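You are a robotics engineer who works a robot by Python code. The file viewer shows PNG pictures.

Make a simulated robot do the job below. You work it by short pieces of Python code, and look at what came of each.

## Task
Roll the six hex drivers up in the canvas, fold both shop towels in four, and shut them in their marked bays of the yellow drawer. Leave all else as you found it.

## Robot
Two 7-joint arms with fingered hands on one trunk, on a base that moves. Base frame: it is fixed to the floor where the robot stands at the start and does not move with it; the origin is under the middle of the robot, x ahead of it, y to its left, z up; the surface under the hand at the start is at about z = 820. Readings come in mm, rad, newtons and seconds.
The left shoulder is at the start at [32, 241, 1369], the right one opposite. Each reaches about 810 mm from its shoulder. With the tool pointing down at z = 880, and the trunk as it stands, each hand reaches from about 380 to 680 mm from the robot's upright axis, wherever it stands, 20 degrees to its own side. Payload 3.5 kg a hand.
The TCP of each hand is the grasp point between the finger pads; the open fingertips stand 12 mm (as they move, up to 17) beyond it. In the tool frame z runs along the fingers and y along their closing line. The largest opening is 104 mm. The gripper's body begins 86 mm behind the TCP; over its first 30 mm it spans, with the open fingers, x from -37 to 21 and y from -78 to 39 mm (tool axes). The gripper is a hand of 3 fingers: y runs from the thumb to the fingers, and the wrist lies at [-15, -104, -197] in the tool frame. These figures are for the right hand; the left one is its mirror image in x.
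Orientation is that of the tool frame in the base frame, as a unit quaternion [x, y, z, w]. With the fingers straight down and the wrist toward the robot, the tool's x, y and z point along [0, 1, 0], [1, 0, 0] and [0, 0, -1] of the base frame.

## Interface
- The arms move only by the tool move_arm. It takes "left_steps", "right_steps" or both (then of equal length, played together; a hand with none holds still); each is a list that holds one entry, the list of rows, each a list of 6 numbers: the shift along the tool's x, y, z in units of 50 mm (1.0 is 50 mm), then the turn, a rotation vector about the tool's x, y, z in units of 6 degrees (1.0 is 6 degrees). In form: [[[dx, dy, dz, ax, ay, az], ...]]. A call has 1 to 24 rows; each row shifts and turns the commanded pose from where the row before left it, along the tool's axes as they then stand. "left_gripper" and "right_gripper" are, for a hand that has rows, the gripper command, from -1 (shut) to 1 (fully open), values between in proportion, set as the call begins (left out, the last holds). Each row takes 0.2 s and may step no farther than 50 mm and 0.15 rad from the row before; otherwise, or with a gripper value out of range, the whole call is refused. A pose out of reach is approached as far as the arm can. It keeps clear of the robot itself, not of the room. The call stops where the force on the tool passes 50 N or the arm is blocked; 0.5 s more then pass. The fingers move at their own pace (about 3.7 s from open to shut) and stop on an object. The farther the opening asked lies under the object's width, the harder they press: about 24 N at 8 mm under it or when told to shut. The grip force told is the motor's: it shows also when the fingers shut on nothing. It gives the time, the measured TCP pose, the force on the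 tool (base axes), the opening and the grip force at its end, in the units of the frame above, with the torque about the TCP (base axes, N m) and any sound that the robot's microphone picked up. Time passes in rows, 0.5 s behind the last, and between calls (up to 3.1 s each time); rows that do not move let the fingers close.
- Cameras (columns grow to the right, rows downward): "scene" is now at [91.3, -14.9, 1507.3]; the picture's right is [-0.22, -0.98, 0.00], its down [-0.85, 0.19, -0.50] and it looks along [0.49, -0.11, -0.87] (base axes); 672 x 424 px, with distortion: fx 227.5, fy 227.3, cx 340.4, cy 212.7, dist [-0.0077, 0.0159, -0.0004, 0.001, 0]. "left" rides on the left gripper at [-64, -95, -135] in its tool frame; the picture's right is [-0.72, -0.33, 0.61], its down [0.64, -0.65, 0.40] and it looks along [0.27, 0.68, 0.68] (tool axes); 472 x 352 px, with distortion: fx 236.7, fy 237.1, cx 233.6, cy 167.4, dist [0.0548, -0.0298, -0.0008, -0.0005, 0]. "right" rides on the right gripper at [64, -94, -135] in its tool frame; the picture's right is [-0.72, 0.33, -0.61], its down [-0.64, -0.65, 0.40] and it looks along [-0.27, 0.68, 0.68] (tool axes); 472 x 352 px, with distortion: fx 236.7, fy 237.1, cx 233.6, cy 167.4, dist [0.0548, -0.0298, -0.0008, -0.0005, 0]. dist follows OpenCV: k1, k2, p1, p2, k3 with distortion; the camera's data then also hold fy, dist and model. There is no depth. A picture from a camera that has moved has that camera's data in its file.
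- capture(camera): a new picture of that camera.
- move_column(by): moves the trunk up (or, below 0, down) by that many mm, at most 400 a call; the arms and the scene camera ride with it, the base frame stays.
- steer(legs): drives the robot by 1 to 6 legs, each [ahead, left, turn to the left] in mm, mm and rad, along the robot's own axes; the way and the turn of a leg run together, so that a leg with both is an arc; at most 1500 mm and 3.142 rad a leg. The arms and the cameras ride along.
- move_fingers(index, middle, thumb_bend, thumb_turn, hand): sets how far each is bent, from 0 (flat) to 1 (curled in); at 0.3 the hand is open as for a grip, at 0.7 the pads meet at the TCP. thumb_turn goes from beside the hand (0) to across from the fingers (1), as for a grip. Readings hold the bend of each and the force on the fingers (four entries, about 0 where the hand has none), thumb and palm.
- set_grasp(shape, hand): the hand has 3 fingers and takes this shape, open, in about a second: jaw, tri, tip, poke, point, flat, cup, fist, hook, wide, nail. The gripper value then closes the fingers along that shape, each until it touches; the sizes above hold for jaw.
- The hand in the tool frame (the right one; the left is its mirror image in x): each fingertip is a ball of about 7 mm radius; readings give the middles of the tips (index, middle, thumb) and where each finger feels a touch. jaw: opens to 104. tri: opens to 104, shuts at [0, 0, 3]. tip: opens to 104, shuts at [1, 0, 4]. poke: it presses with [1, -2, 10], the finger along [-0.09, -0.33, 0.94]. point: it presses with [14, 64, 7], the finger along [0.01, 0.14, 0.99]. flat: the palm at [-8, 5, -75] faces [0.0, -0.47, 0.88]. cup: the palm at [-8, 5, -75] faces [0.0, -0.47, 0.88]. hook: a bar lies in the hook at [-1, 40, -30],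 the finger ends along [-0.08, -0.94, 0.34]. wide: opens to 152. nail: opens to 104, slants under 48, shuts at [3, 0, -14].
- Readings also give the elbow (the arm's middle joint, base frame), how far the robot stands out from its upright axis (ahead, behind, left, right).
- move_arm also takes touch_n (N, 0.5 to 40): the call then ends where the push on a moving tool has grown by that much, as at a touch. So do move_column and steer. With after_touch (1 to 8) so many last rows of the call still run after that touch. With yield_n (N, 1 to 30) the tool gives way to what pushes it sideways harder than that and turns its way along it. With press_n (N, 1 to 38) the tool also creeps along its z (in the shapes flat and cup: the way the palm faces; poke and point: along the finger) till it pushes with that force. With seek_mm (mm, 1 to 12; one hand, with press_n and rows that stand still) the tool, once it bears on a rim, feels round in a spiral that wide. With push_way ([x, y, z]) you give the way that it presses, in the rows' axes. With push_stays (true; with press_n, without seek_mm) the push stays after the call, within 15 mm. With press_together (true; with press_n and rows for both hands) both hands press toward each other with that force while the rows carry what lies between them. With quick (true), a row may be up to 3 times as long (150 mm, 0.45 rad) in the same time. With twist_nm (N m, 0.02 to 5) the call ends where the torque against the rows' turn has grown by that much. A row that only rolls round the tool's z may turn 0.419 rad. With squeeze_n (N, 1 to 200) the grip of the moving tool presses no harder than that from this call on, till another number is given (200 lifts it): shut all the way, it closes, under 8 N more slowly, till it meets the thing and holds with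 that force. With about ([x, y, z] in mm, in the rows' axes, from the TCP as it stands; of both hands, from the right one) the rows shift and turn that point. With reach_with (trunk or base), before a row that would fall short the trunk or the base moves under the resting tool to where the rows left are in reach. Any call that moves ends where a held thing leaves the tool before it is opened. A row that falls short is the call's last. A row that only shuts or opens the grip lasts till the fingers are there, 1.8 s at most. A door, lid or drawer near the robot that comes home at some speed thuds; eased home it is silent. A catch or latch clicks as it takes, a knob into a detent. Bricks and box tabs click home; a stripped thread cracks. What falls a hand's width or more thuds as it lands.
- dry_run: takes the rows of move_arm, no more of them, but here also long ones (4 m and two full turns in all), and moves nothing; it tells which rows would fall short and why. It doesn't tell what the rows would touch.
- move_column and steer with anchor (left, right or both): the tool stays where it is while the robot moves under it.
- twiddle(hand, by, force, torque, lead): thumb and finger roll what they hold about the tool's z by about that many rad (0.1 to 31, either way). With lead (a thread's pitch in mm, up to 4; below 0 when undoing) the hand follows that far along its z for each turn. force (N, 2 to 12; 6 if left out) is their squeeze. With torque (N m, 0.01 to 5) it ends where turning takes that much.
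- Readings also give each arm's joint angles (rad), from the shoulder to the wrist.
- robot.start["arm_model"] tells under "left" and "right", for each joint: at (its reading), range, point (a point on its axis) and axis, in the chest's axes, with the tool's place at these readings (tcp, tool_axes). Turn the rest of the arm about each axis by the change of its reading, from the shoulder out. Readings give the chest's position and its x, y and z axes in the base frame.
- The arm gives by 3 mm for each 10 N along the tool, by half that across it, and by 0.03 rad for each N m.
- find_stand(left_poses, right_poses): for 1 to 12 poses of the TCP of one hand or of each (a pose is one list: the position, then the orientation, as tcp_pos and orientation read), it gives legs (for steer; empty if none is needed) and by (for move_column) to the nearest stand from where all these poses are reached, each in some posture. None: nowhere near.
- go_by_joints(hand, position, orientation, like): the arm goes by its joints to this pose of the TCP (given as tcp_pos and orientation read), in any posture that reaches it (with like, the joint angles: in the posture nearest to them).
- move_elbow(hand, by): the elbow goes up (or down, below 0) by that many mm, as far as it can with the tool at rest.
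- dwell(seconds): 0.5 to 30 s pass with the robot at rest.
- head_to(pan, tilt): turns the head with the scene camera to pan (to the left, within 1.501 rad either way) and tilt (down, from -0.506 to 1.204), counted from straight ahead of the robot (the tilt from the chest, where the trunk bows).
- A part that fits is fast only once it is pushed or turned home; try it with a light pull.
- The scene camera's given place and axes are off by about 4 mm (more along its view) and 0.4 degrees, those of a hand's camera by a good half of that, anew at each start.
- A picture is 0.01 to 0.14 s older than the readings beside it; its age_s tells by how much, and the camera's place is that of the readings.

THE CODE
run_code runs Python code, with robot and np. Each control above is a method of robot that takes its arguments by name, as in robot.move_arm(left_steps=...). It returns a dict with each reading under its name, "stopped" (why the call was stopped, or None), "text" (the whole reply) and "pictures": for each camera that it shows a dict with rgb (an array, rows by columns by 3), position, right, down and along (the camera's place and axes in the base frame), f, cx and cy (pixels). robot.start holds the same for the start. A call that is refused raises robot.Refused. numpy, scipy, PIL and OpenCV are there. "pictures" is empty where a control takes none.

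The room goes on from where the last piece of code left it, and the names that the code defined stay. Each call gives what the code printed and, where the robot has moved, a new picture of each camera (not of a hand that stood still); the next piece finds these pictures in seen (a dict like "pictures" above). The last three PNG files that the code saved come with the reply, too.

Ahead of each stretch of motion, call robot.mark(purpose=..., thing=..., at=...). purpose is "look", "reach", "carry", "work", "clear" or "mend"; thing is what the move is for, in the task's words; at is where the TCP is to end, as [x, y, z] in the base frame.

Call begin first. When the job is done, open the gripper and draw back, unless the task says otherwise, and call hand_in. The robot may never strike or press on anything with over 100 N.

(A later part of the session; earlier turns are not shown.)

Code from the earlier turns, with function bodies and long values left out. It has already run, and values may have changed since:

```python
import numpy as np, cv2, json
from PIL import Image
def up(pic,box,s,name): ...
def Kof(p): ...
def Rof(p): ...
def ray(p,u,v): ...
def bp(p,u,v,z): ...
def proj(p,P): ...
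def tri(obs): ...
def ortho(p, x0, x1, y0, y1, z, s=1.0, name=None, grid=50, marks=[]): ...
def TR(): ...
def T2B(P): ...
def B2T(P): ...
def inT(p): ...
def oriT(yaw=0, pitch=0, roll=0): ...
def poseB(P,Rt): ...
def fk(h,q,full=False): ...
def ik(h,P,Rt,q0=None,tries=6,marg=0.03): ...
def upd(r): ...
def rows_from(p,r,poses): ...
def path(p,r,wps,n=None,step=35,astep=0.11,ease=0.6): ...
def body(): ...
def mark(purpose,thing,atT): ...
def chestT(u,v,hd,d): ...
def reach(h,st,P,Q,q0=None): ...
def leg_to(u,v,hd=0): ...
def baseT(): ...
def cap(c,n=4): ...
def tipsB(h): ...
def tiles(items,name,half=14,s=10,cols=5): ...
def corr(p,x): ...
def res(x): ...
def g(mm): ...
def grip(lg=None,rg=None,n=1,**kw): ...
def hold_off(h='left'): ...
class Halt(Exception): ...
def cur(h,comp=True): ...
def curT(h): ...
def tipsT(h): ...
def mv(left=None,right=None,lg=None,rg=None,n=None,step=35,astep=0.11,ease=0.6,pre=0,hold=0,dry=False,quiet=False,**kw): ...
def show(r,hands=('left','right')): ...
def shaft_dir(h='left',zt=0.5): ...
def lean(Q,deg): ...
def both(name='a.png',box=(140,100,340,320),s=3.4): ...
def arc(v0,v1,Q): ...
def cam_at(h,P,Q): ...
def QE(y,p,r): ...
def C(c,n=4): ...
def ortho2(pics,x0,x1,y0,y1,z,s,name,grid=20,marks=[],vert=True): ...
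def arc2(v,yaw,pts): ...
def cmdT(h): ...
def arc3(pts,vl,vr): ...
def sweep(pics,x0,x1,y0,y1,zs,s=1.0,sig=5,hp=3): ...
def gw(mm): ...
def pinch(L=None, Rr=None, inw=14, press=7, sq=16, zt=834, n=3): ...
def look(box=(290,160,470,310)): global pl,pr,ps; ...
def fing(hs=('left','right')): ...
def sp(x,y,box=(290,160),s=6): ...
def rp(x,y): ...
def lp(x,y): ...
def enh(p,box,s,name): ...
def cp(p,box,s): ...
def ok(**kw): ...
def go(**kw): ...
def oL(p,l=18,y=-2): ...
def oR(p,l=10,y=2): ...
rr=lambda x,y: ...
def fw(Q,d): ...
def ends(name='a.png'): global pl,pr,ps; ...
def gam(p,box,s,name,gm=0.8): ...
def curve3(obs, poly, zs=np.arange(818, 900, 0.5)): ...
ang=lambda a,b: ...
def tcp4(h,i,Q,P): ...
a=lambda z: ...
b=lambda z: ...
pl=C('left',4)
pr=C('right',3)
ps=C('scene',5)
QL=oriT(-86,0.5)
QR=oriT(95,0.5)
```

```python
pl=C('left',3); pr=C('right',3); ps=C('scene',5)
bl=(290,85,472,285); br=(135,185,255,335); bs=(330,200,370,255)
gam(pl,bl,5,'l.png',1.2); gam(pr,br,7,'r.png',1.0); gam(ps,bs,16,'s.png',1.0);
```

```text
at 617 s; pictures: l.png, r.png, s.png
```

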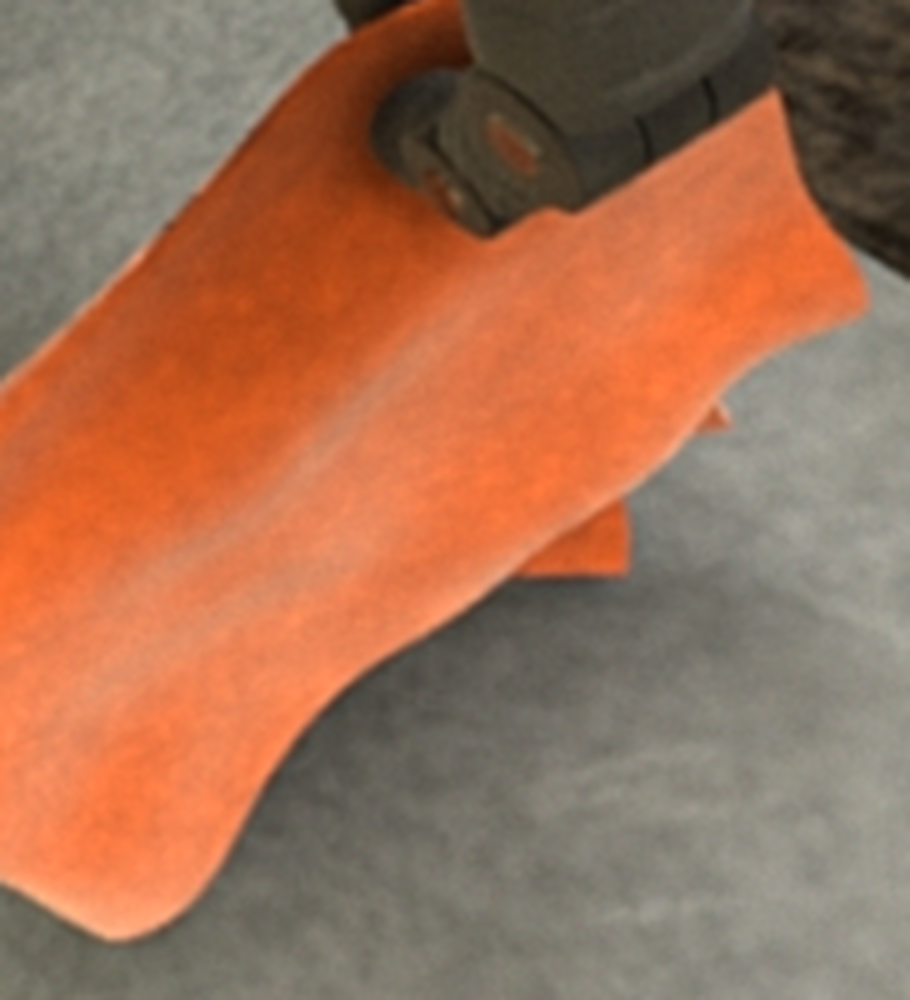

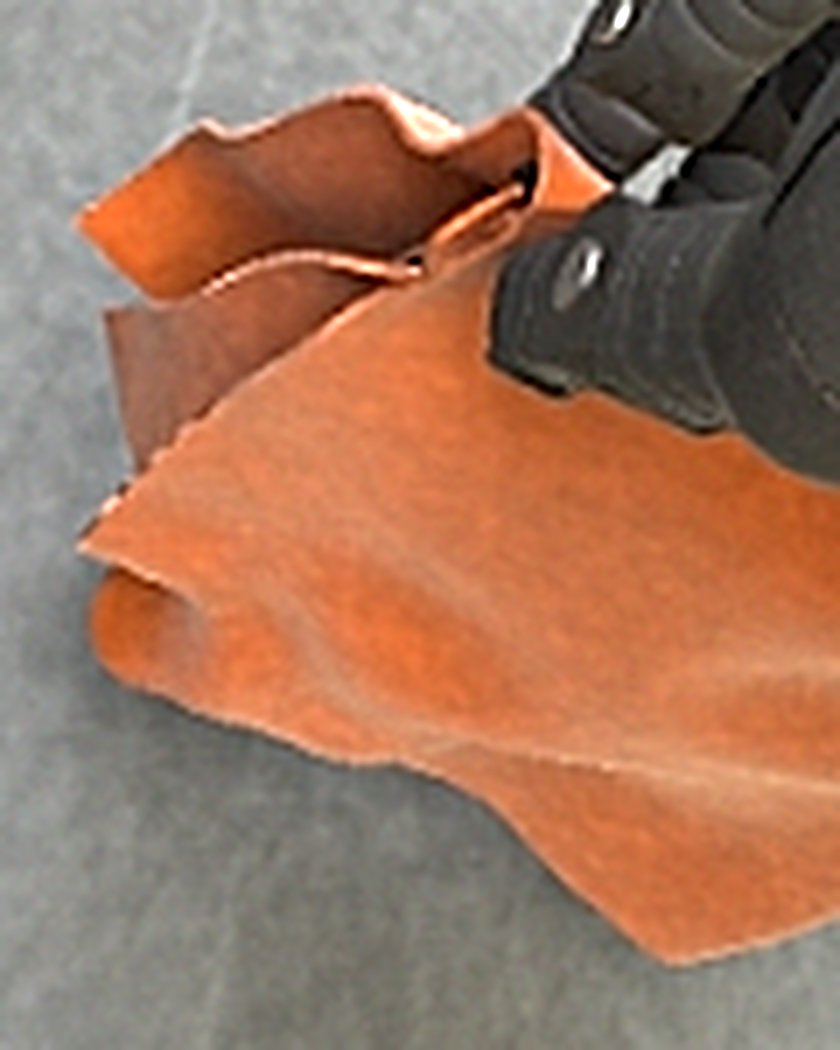

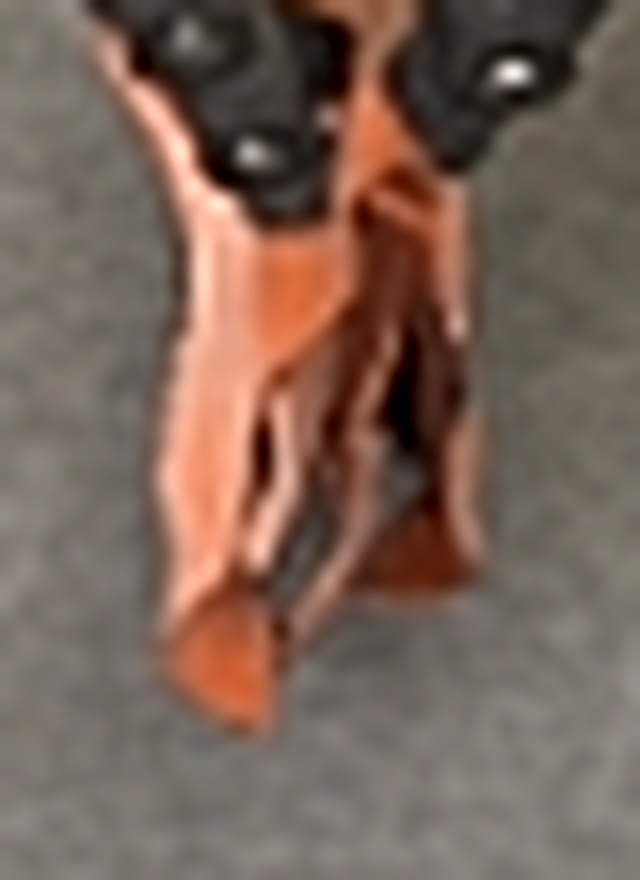

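```python
cs=cp(ps,bs,16); cl=cp(pl,bl,5); cr=cp(pr,br,7)
import itertools
Rr_={'a':(75,222),'b':(105,315),'c':(80,548),'d':(92,630),'k':(205,122),'m':(370,88),'far':(675,965)}
Ss={'1':(262,735),'2':(255,570),'3':(292,642),'4':(478,572),'5':(350,590),'6':(165,650)}
Ll={'p':(868,305),'q':(732,425),'r':(628,575),'s':(778,92),'far':(120,940)}
for (a,x),(b,y) in itertools.product(Rr_.items(),Ss.items()):
    P,e=tri([cr(*x),cs(*y)])
    if np.abs(e).max()<1.0 and 825<P[2]<990: print('r',a,'s',b,P,e)
for (a,x),(b,y) in itertools.product(Rr_.items(),Ll.items()):
    P,e=tri([cr(*x),cl(*y)])
    if np.abs(e).max()<2.5 and 825<P[2]<990: print('r',a,'l',b,P,e)
for (a,x),(b,y) in itertools.product(Ll.items(),Ss.items()):
    P,e=tri([cl(*x),cs(*y)])
    if np.abs(e).max()<1.5 and 825<P[2]<990: print('l',a,'s',b,P,e)
```

```text
r a s 1 [  43.6 -301.1  880.5] [[-0.5, 0.1], [-0.1, -0.2]]
r a s 4 [  35.9 -326.7  939.9] [[-0.9, 0.1], [-0.2, -0.3]]
r c s 4 [  73.6 -333.6  873.7] [[-0.0, 0.0], [-0.0, -0.0]]
r d s 4 [  87.3 -335.5  850.9] [[-0.5, 0.1], [-0.1, -0.2]]
r k s 2 [  43.4 -299.5  925.8] [[0.2, -0.0], [0.1, 0.1]]
r b l q [  60.2 -297.5  852.8] [[-0.1, -0.4], [-0.7, 0.1]]
r k l p [  47.5 -285.8  899.6] [[0.1, 0.2], [0.4, -0.1]]
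r k l s [  42.9 -304.4  933.6] [[0.4, 1.1], [1.9, -0.6]]
r m l s [  52.4 -296.   951.4] [[-0.2, -0.5], [-0.8, 0.3]]
l p s 6 [  47.1 -287.2  897.5] [[-0.9, -0.3], [-0.2, 0.1]]
at 617 s; pictures: none, as the robot has not moved
```

```python
QL=oriT(-90,0.5); QR=oriT(90,0.5)
mark('carry','folded orange towel',[173,-205,852])
go(left=[([180,-150,988],QL),([173,-30,975],QL)],right=[([57,-150,988],QR),([50,-30,975],QR)],n=11,quiet=True)
go(left=[([173,-62,948],QL),([173,-125,900],oriT(-90,6)),([173,-180,865],oriT(-90,14)),([173,-205,852],oriT(-90,20))],right=[([50,-62,948],QR),([50,-125,900],oriT(90,-6)),([50,-180,865],oriT(90,-14)),([50,-205,852],oriT(90,-20))],n=14)
look((200,160,400,300))
```

```text
L [ 173.2 -204.7  851.4] ypr [-89.8  20.    0.1] F [ 0.1 -1.  -1.6] gap 0.0 grip 14.0 q [1.65, 0.3, -1.93, 1.27, 1.84, -0.96, -0.71]
R [  49.6 -204.5  851.8] ypr [ 89.7 -19.9  -0.1] F [1.6 0.9 0.2] gap 0.0 grip 14.2 q [1.24, 0.45, -1.65, 1.72, 1.56, -0.43, -0.54]
at 623 s; pictures: scene, right, left, a.png, s.png
```

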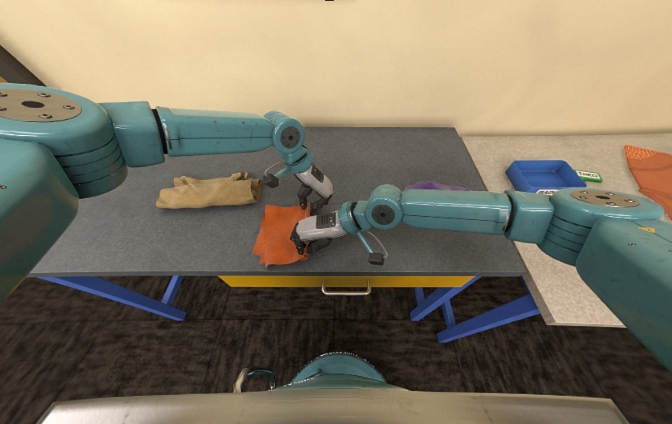

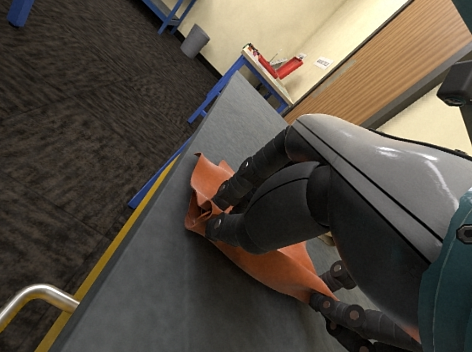

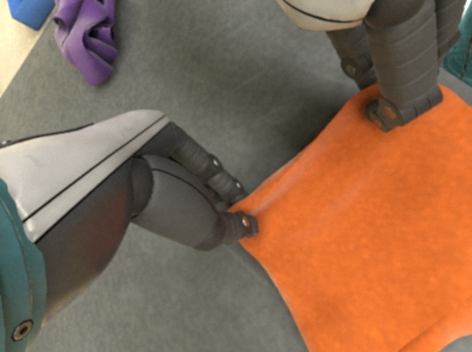

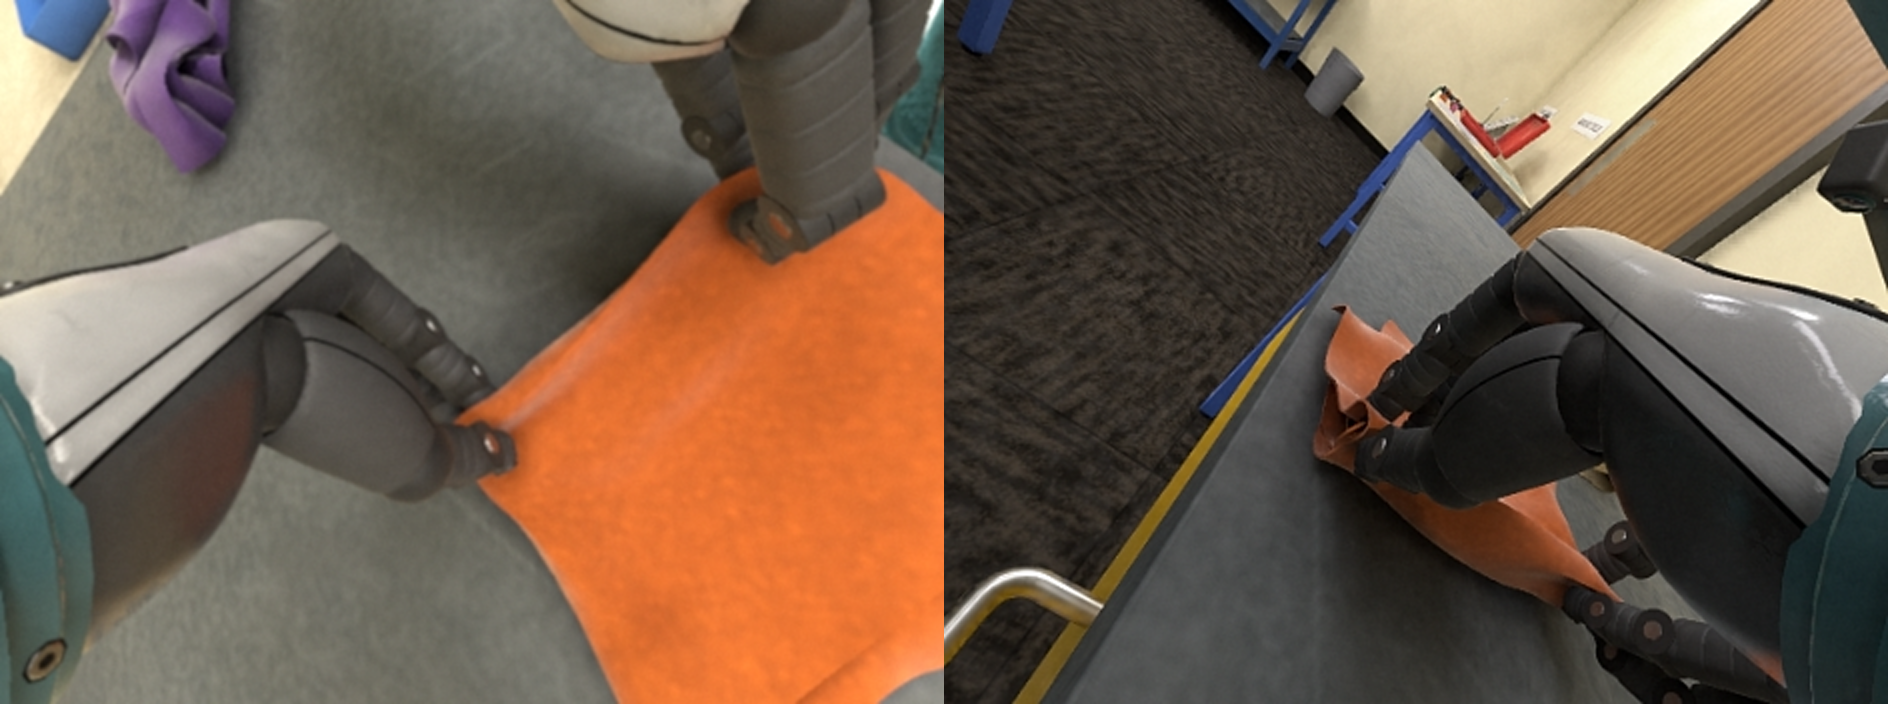

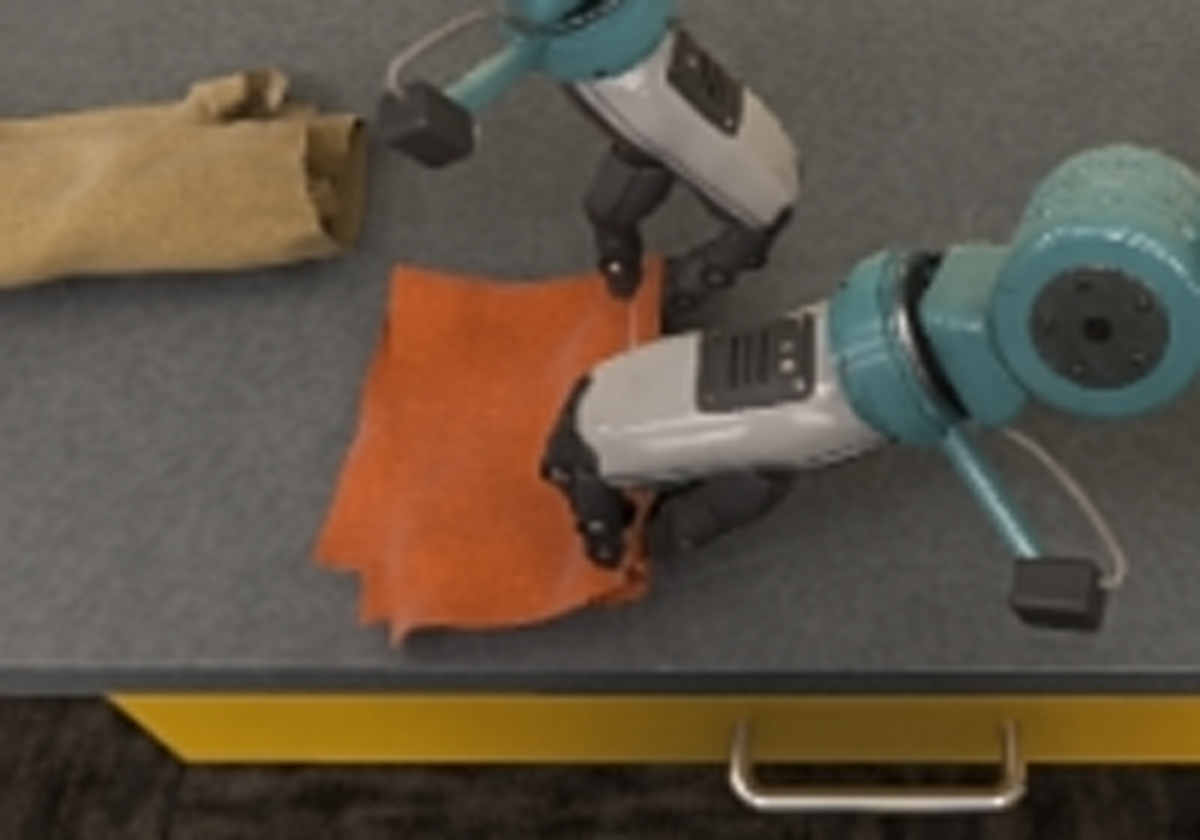

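```python
QL=oriT(-90,20); QR=oriT(90,-20)
mark('clear','folded orange towel',[175,-250,900])
mv(left=[([173,-222,852],QL)],right=[([50,-222,852],QR)],n=4,ease=0,hold=1,lg=gw(40),rg=gw(40),quiet=True)
go(left=[([174,-240,875],oriT(-90,14)),([185,-255,935],oriT(-88,0.5))],right=[([52,-244,875],oriT(90,-14)),([95,-340,925],oriT(90,-5)),([170,-470,950],oriT(85,0.5))],n=10)
look((230,180,370,290))
ortho2([pl,pr,ps],-10,230,-290,-40,830,2.5,'o.png',vert=False)
```

```text
L [ 185.  -255.2  935.1] ypr [-88.1   0.6   0.1] F [-0.6 -0.5 -0.6] gap 39.5 grip 0.0 q [1.66, 0.4, -1.7, 1.33, 2.0, -0.92, -0.79]
R [ 170.5 -470.2  950.9] ypr [84.8  0.7  0.3] F [-0.3  0.3 -0.9] gap 40.3 grip 0.1 q [1.56, 0.84, -1.52, 1.52, 1.98, -1.1, -0.92]
at 627 s; pictures: scene, right, left, a.png, s.png, o.png
```

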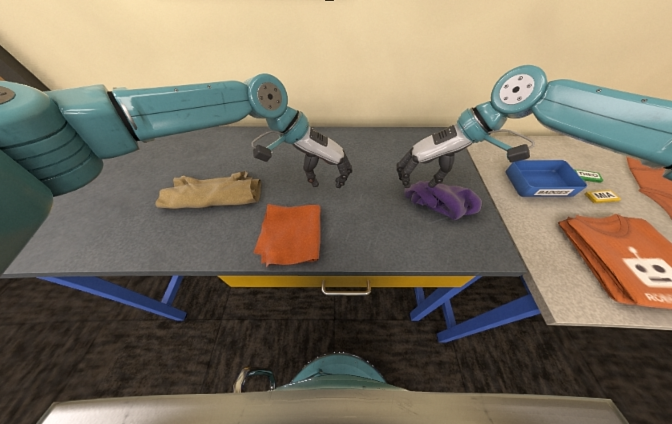

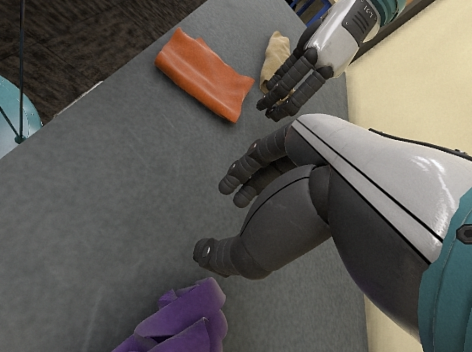

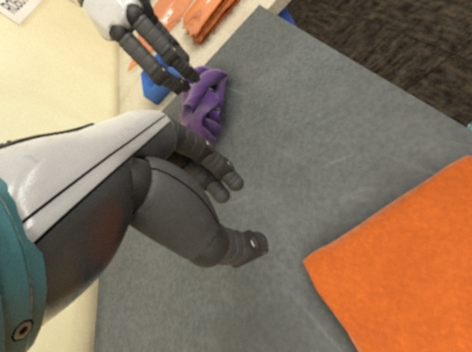

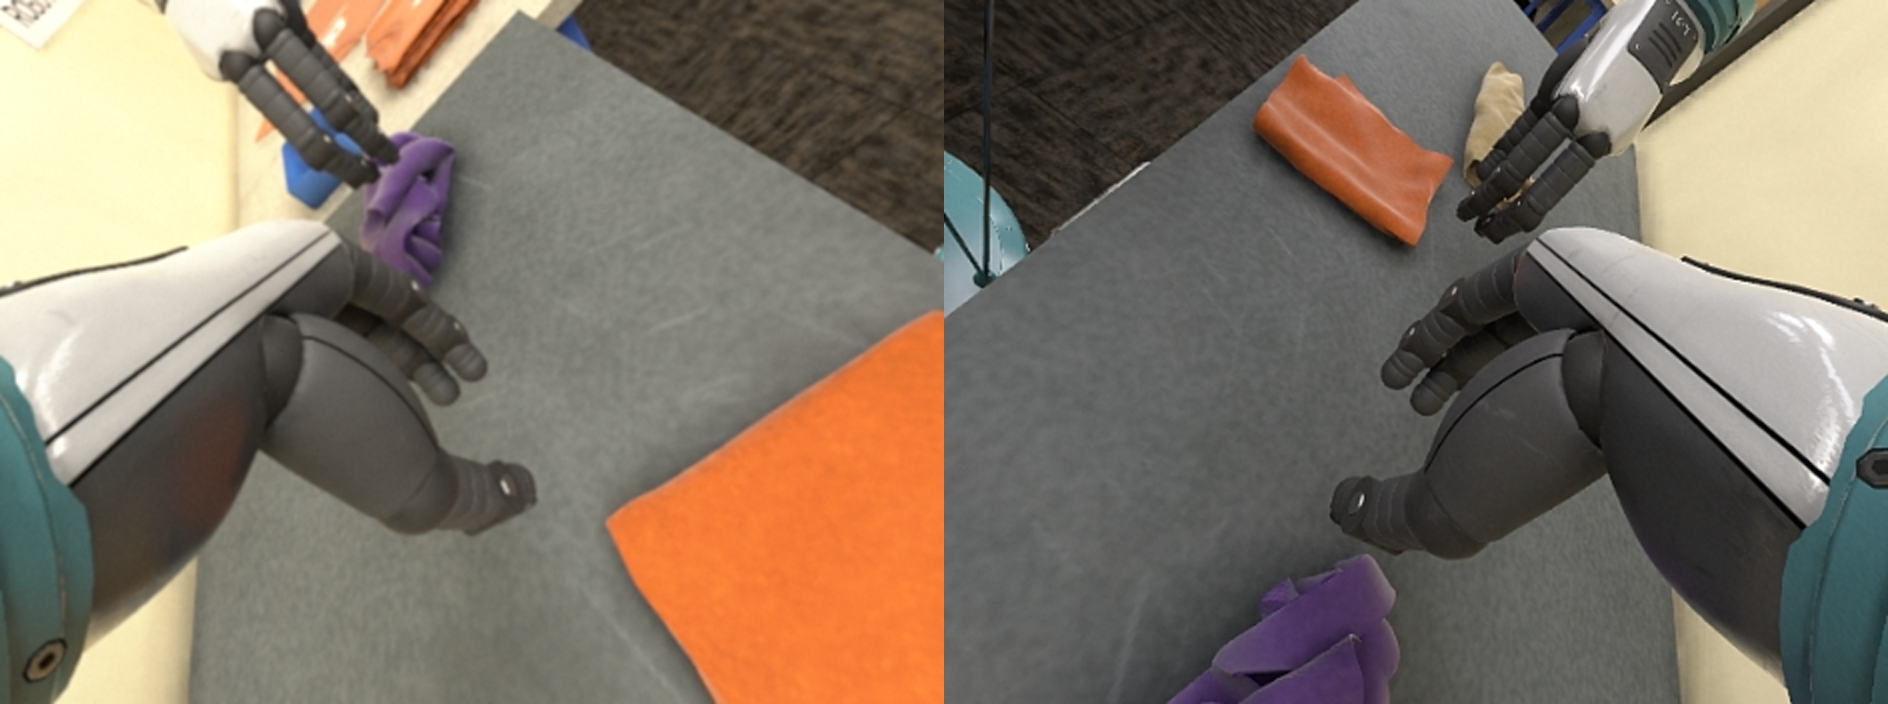

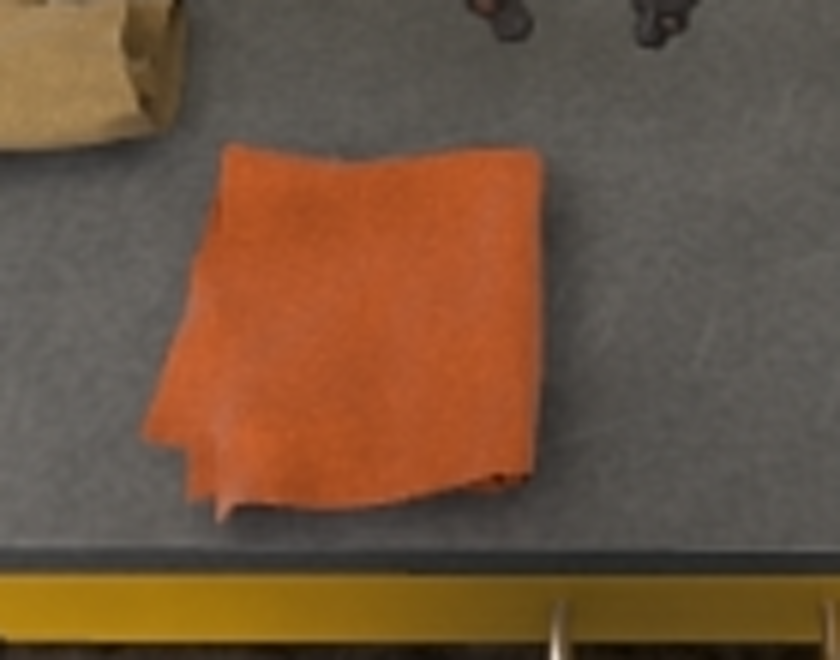

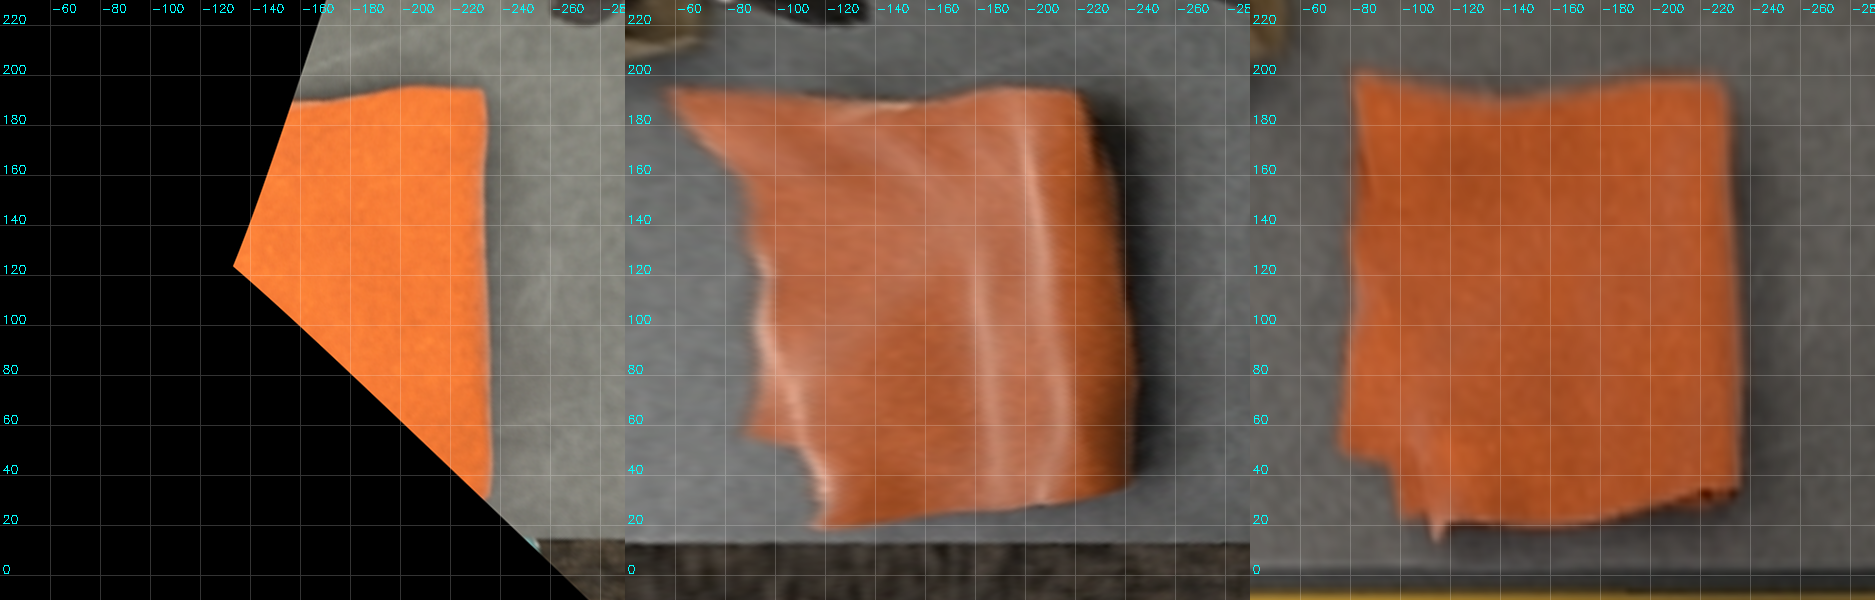

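```python
pl=C('left',3); pr=C('right',4); ps=C('scene',8)
gam(ps,(248,198,328,275),12,'s.png',1.3); gam(pr,(148,20,262,130),9,'r.png',1.2)
bs=(395,172,490,230); gam(ps,bs,14,'b.png',0.8);
```

```text
at 627 s; pictures: s.png, r.png, b.png
```

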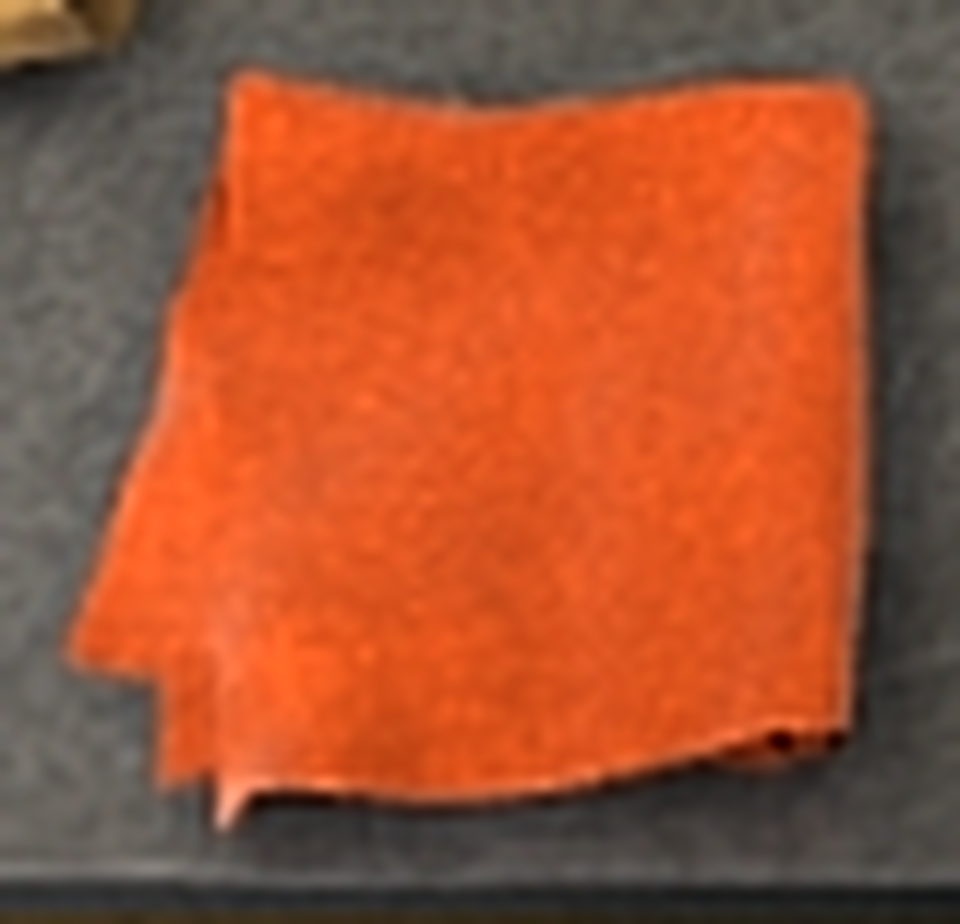

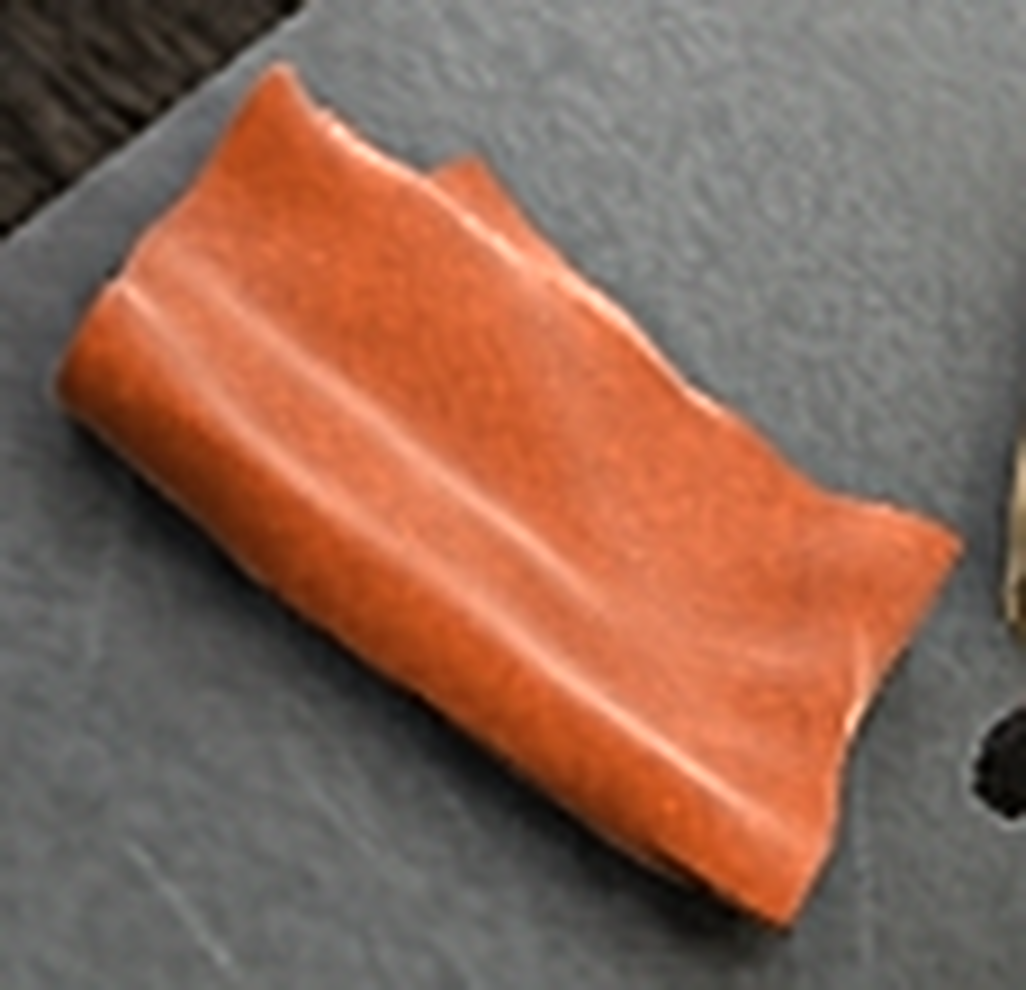

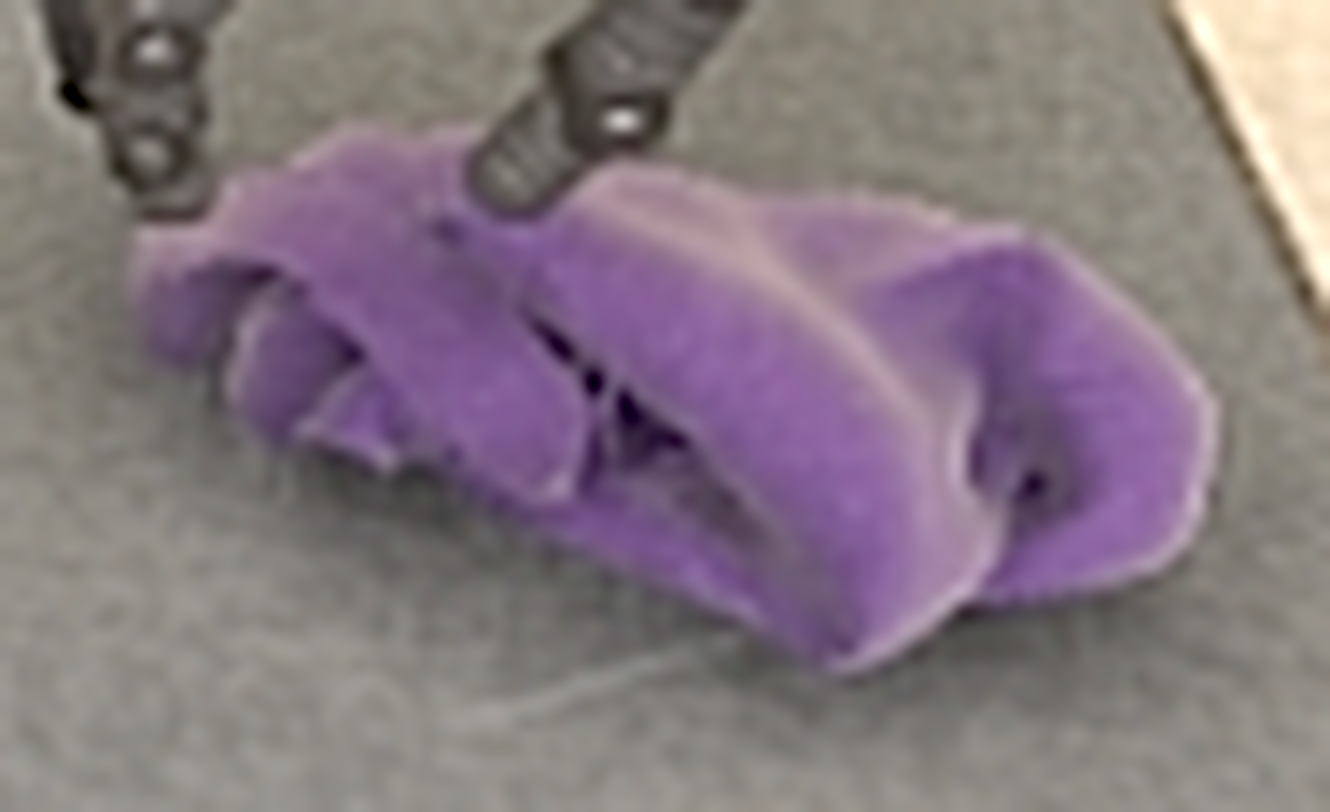

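```python
mark('reach','purple shop towel',[255,-400,940])
r=upd(robot.steer(legs=[leg_to(-275,-430,0)])); show(r); print(baseT())
pl=C('left',4); pr=C('right',4); ps=C('scene',8)
Image.fromarray(np.hstack([cv2.resize(pl['rgb'],None,fx=2,fy=2,interpolation=cv2.INTER_CUBIC),cv2.resize(pr['rgb'],None,fx=2,fy=2,interpolation=cv2.INTER_CUBIC)])).save('a.png')
bs=(345,180,460,255); gam(ps,bs,12,'s.png',0.8);
```

```text
L [ 254.8 -409.5  934.9] ypr [-88.7   0.7  -0. ] F [-0.2  0.  -0.7] gap 39.5 grip 0.1 q [1.66, 0.4, -1.7, 1.33, 2.0, -0.92, -0.79]
R [ 238.  -623.9  950.4] ypr [84.2  0.7  0.3] F [-0.2  0.4 -0.4] gap 40.3 grip 0.0 q [1.57, 0.84, -1.52, 1.53, 1.97, -1.1, -0.92]
(array([-274.2, -430.4]), np.float64(-0.19448097013848129))
at 628 s; pictures: scene, right, left, a.png, s.png
```

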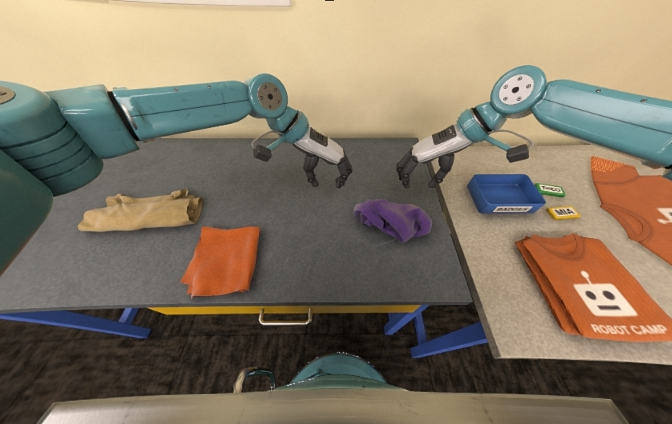

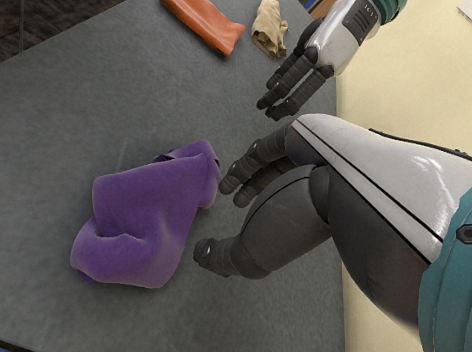

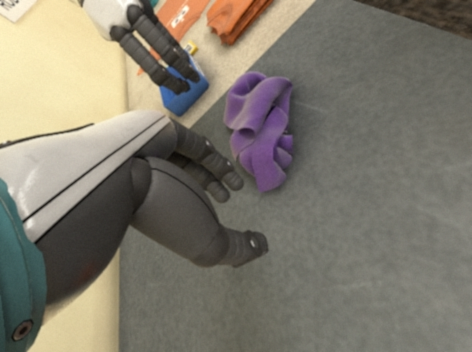

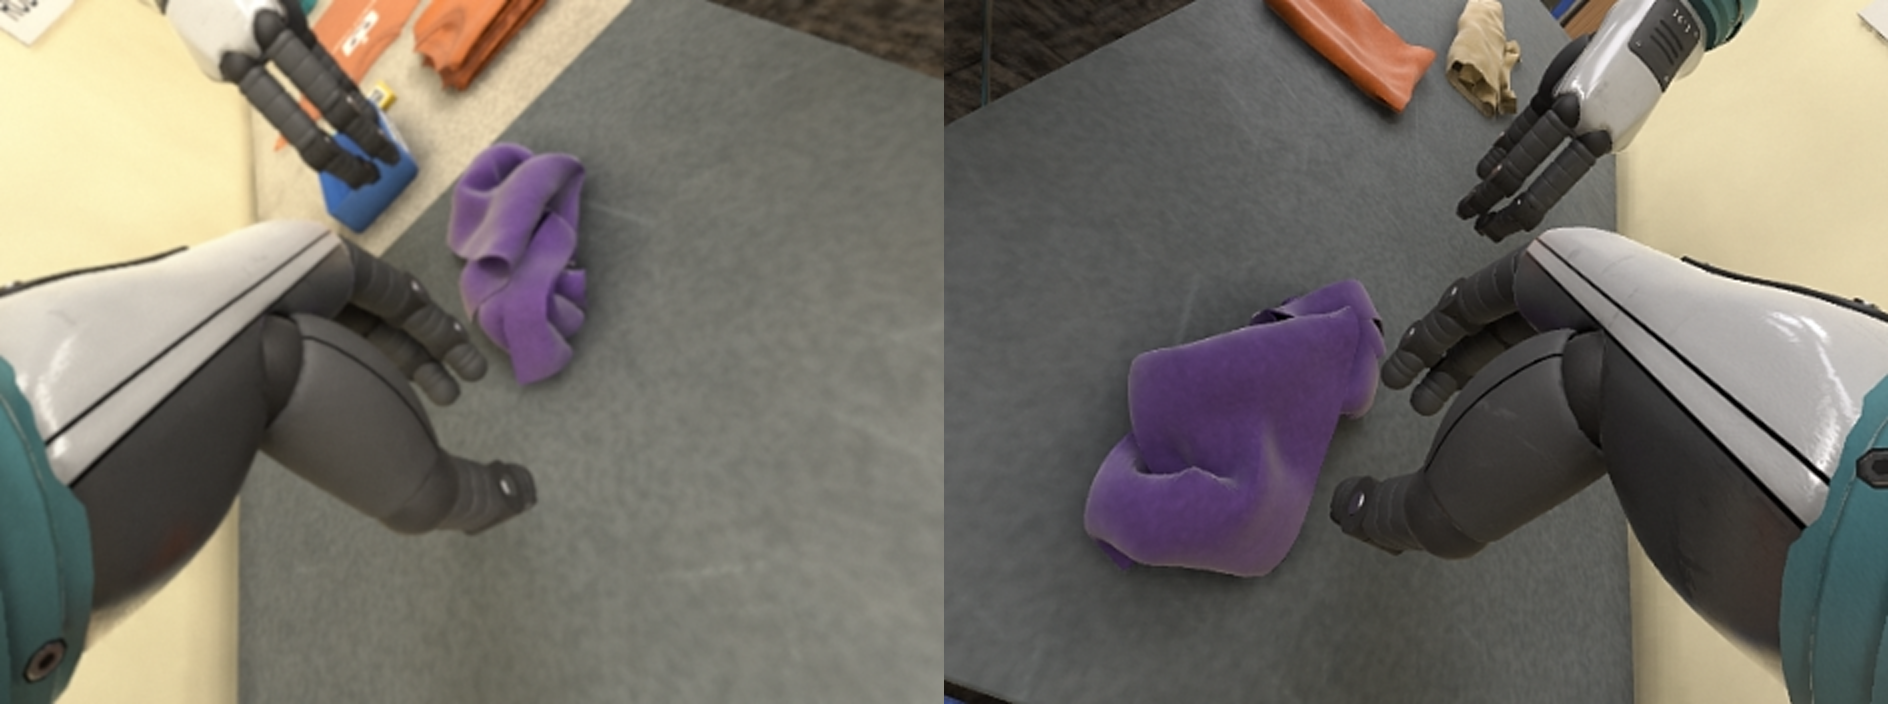

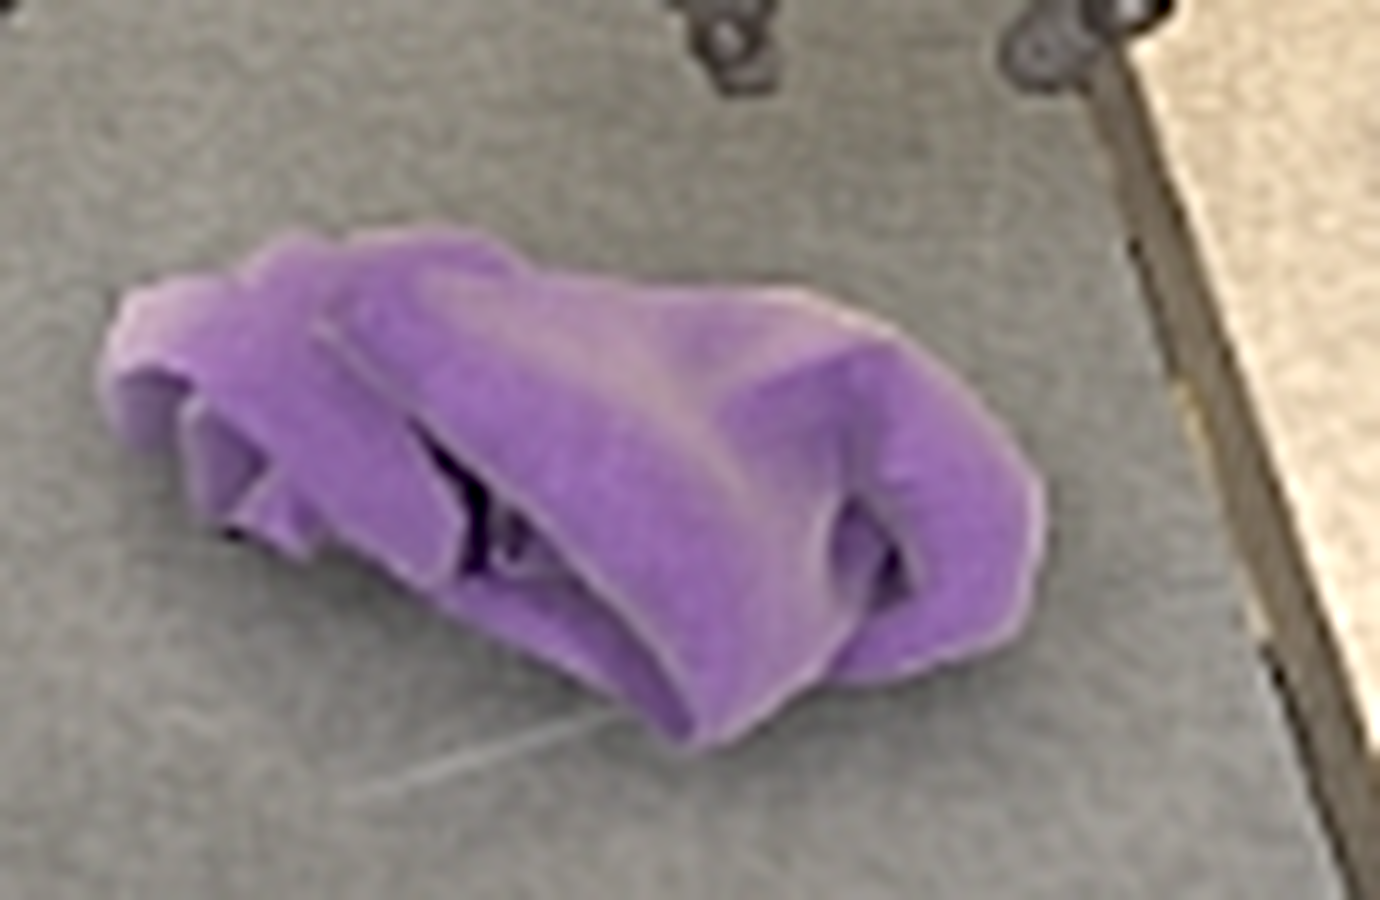

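```python
bl=(215,62,305,200); br=(62,130,232,295)
gam(pl,bl,8,'l.png',0.9); gam(pr,br,6,'r.png',0.8);
```

```text
at 628 s; pictures: l.png, r.png
```

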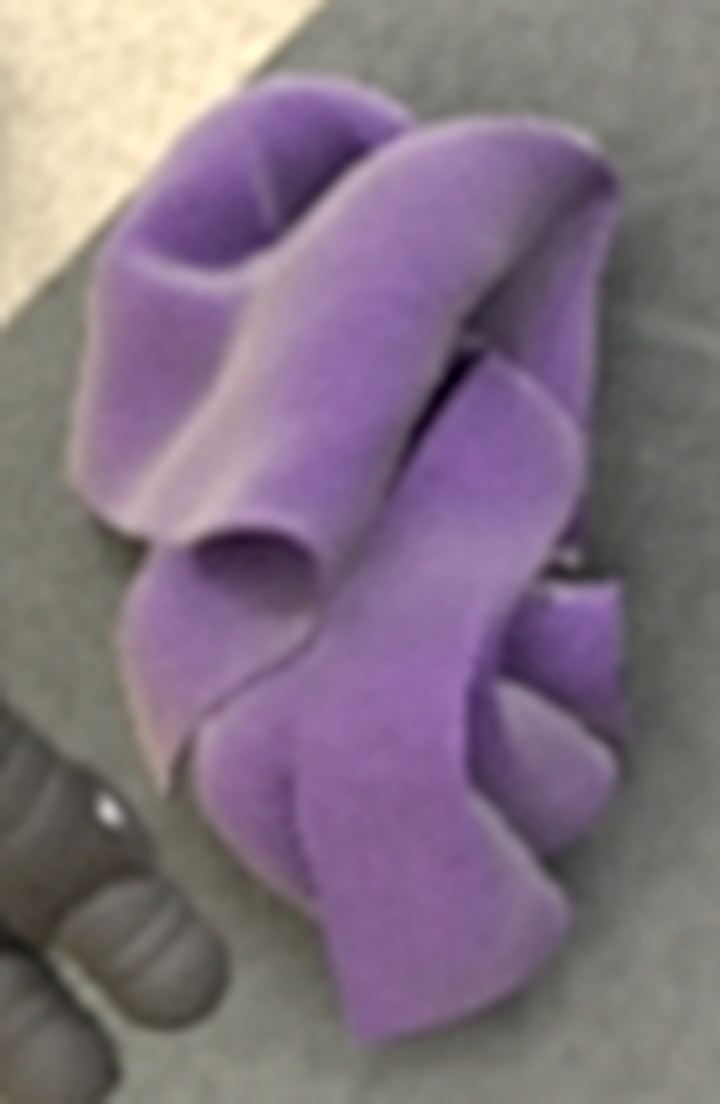

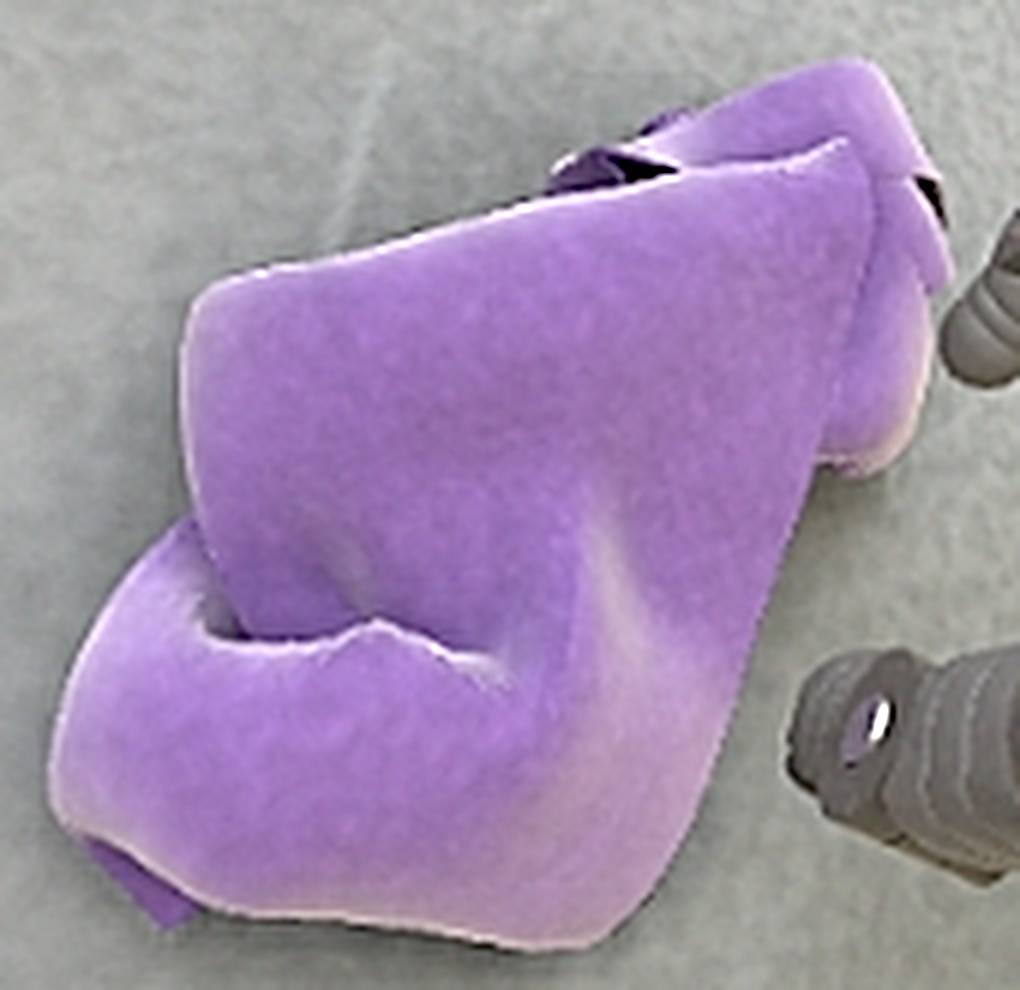

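```python
cs=cp(ps,bs,12); cl=cp(pl,bl,8); cr=cp(pr,br,6)
for z in (822,830,840,850): print(z,bp(*cl(360,1045),z),proj(ps,bp(*cl(360,1045),z))[0]*12-np.array(bs[:2])*12+6, proj(pr,bp(*cl(360,1045),z))[0]*6-np.array(br[:2])*6+3)
E=[cs(140,450),cs(115,420),cs(108,385),cs(150,365),cs(190,380),cs(250,440),cs(330,520),cs(430,595),cs(460,530)]
for q in((450,1015),(520,975),(570,920),(520,850),(470,780),(470,680),(520,580),(580,460)): print(q,curve3(cl(*q),E))
E2=[cr(948,228),cr(935,185),cr(905,120),cr(875,70),cr(840,60)]
for q in((345,990),(325,910),(300,800)): print(q,curve3(cl(*q),E2))
```

```text
822 [ 272.3 -489.2  822. ] [143.7 304.7] [933.7 261.4]
830 [ 269.5 -483.6  830. ] [122.3 293.1] [949.9 227. ]
840 [ 266.2 -476.5  840. ] [ 94.7 278.3] [970.5 183.2]
850 [ 262.8 -469.4  850. ] [ 66.3 263. ] [991.5 138.6]
(450, 1015) (array([ 257.5, -485.7,  818. ]), 0.78)
(520, 975) (array([ 243.1, -480.4,  822.5]), 0.0)
(570, 920) (array([ 232.5, -485.8,  818. ]), 0.31)
(520, 850) (array([ 226.8, -477.3,  852. ]), 0.04)
(470, 780) (array([ 228.9, -501. ,  842.5]), 0.0)
(470, 680) (array([ 216.3, -493.8,  868.5]), 0.16)
(520, 580) (array([ 202.7, -505.9,  864.5]), 0.01)
(580, 460) (array([ 185.4, -528.1,  852.5]), 0.0)
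(345, 990) (array([ 265.1, -488.7,  837. ]), 0.03)
(325, 910) (array([ 258.1, -495. ,  848. ]), 0.09)
(300, 800) (array([ 248.7, -503.3,  862. ]), 0.01)
at 628 s; pictures: none, as the robot has not moved
```

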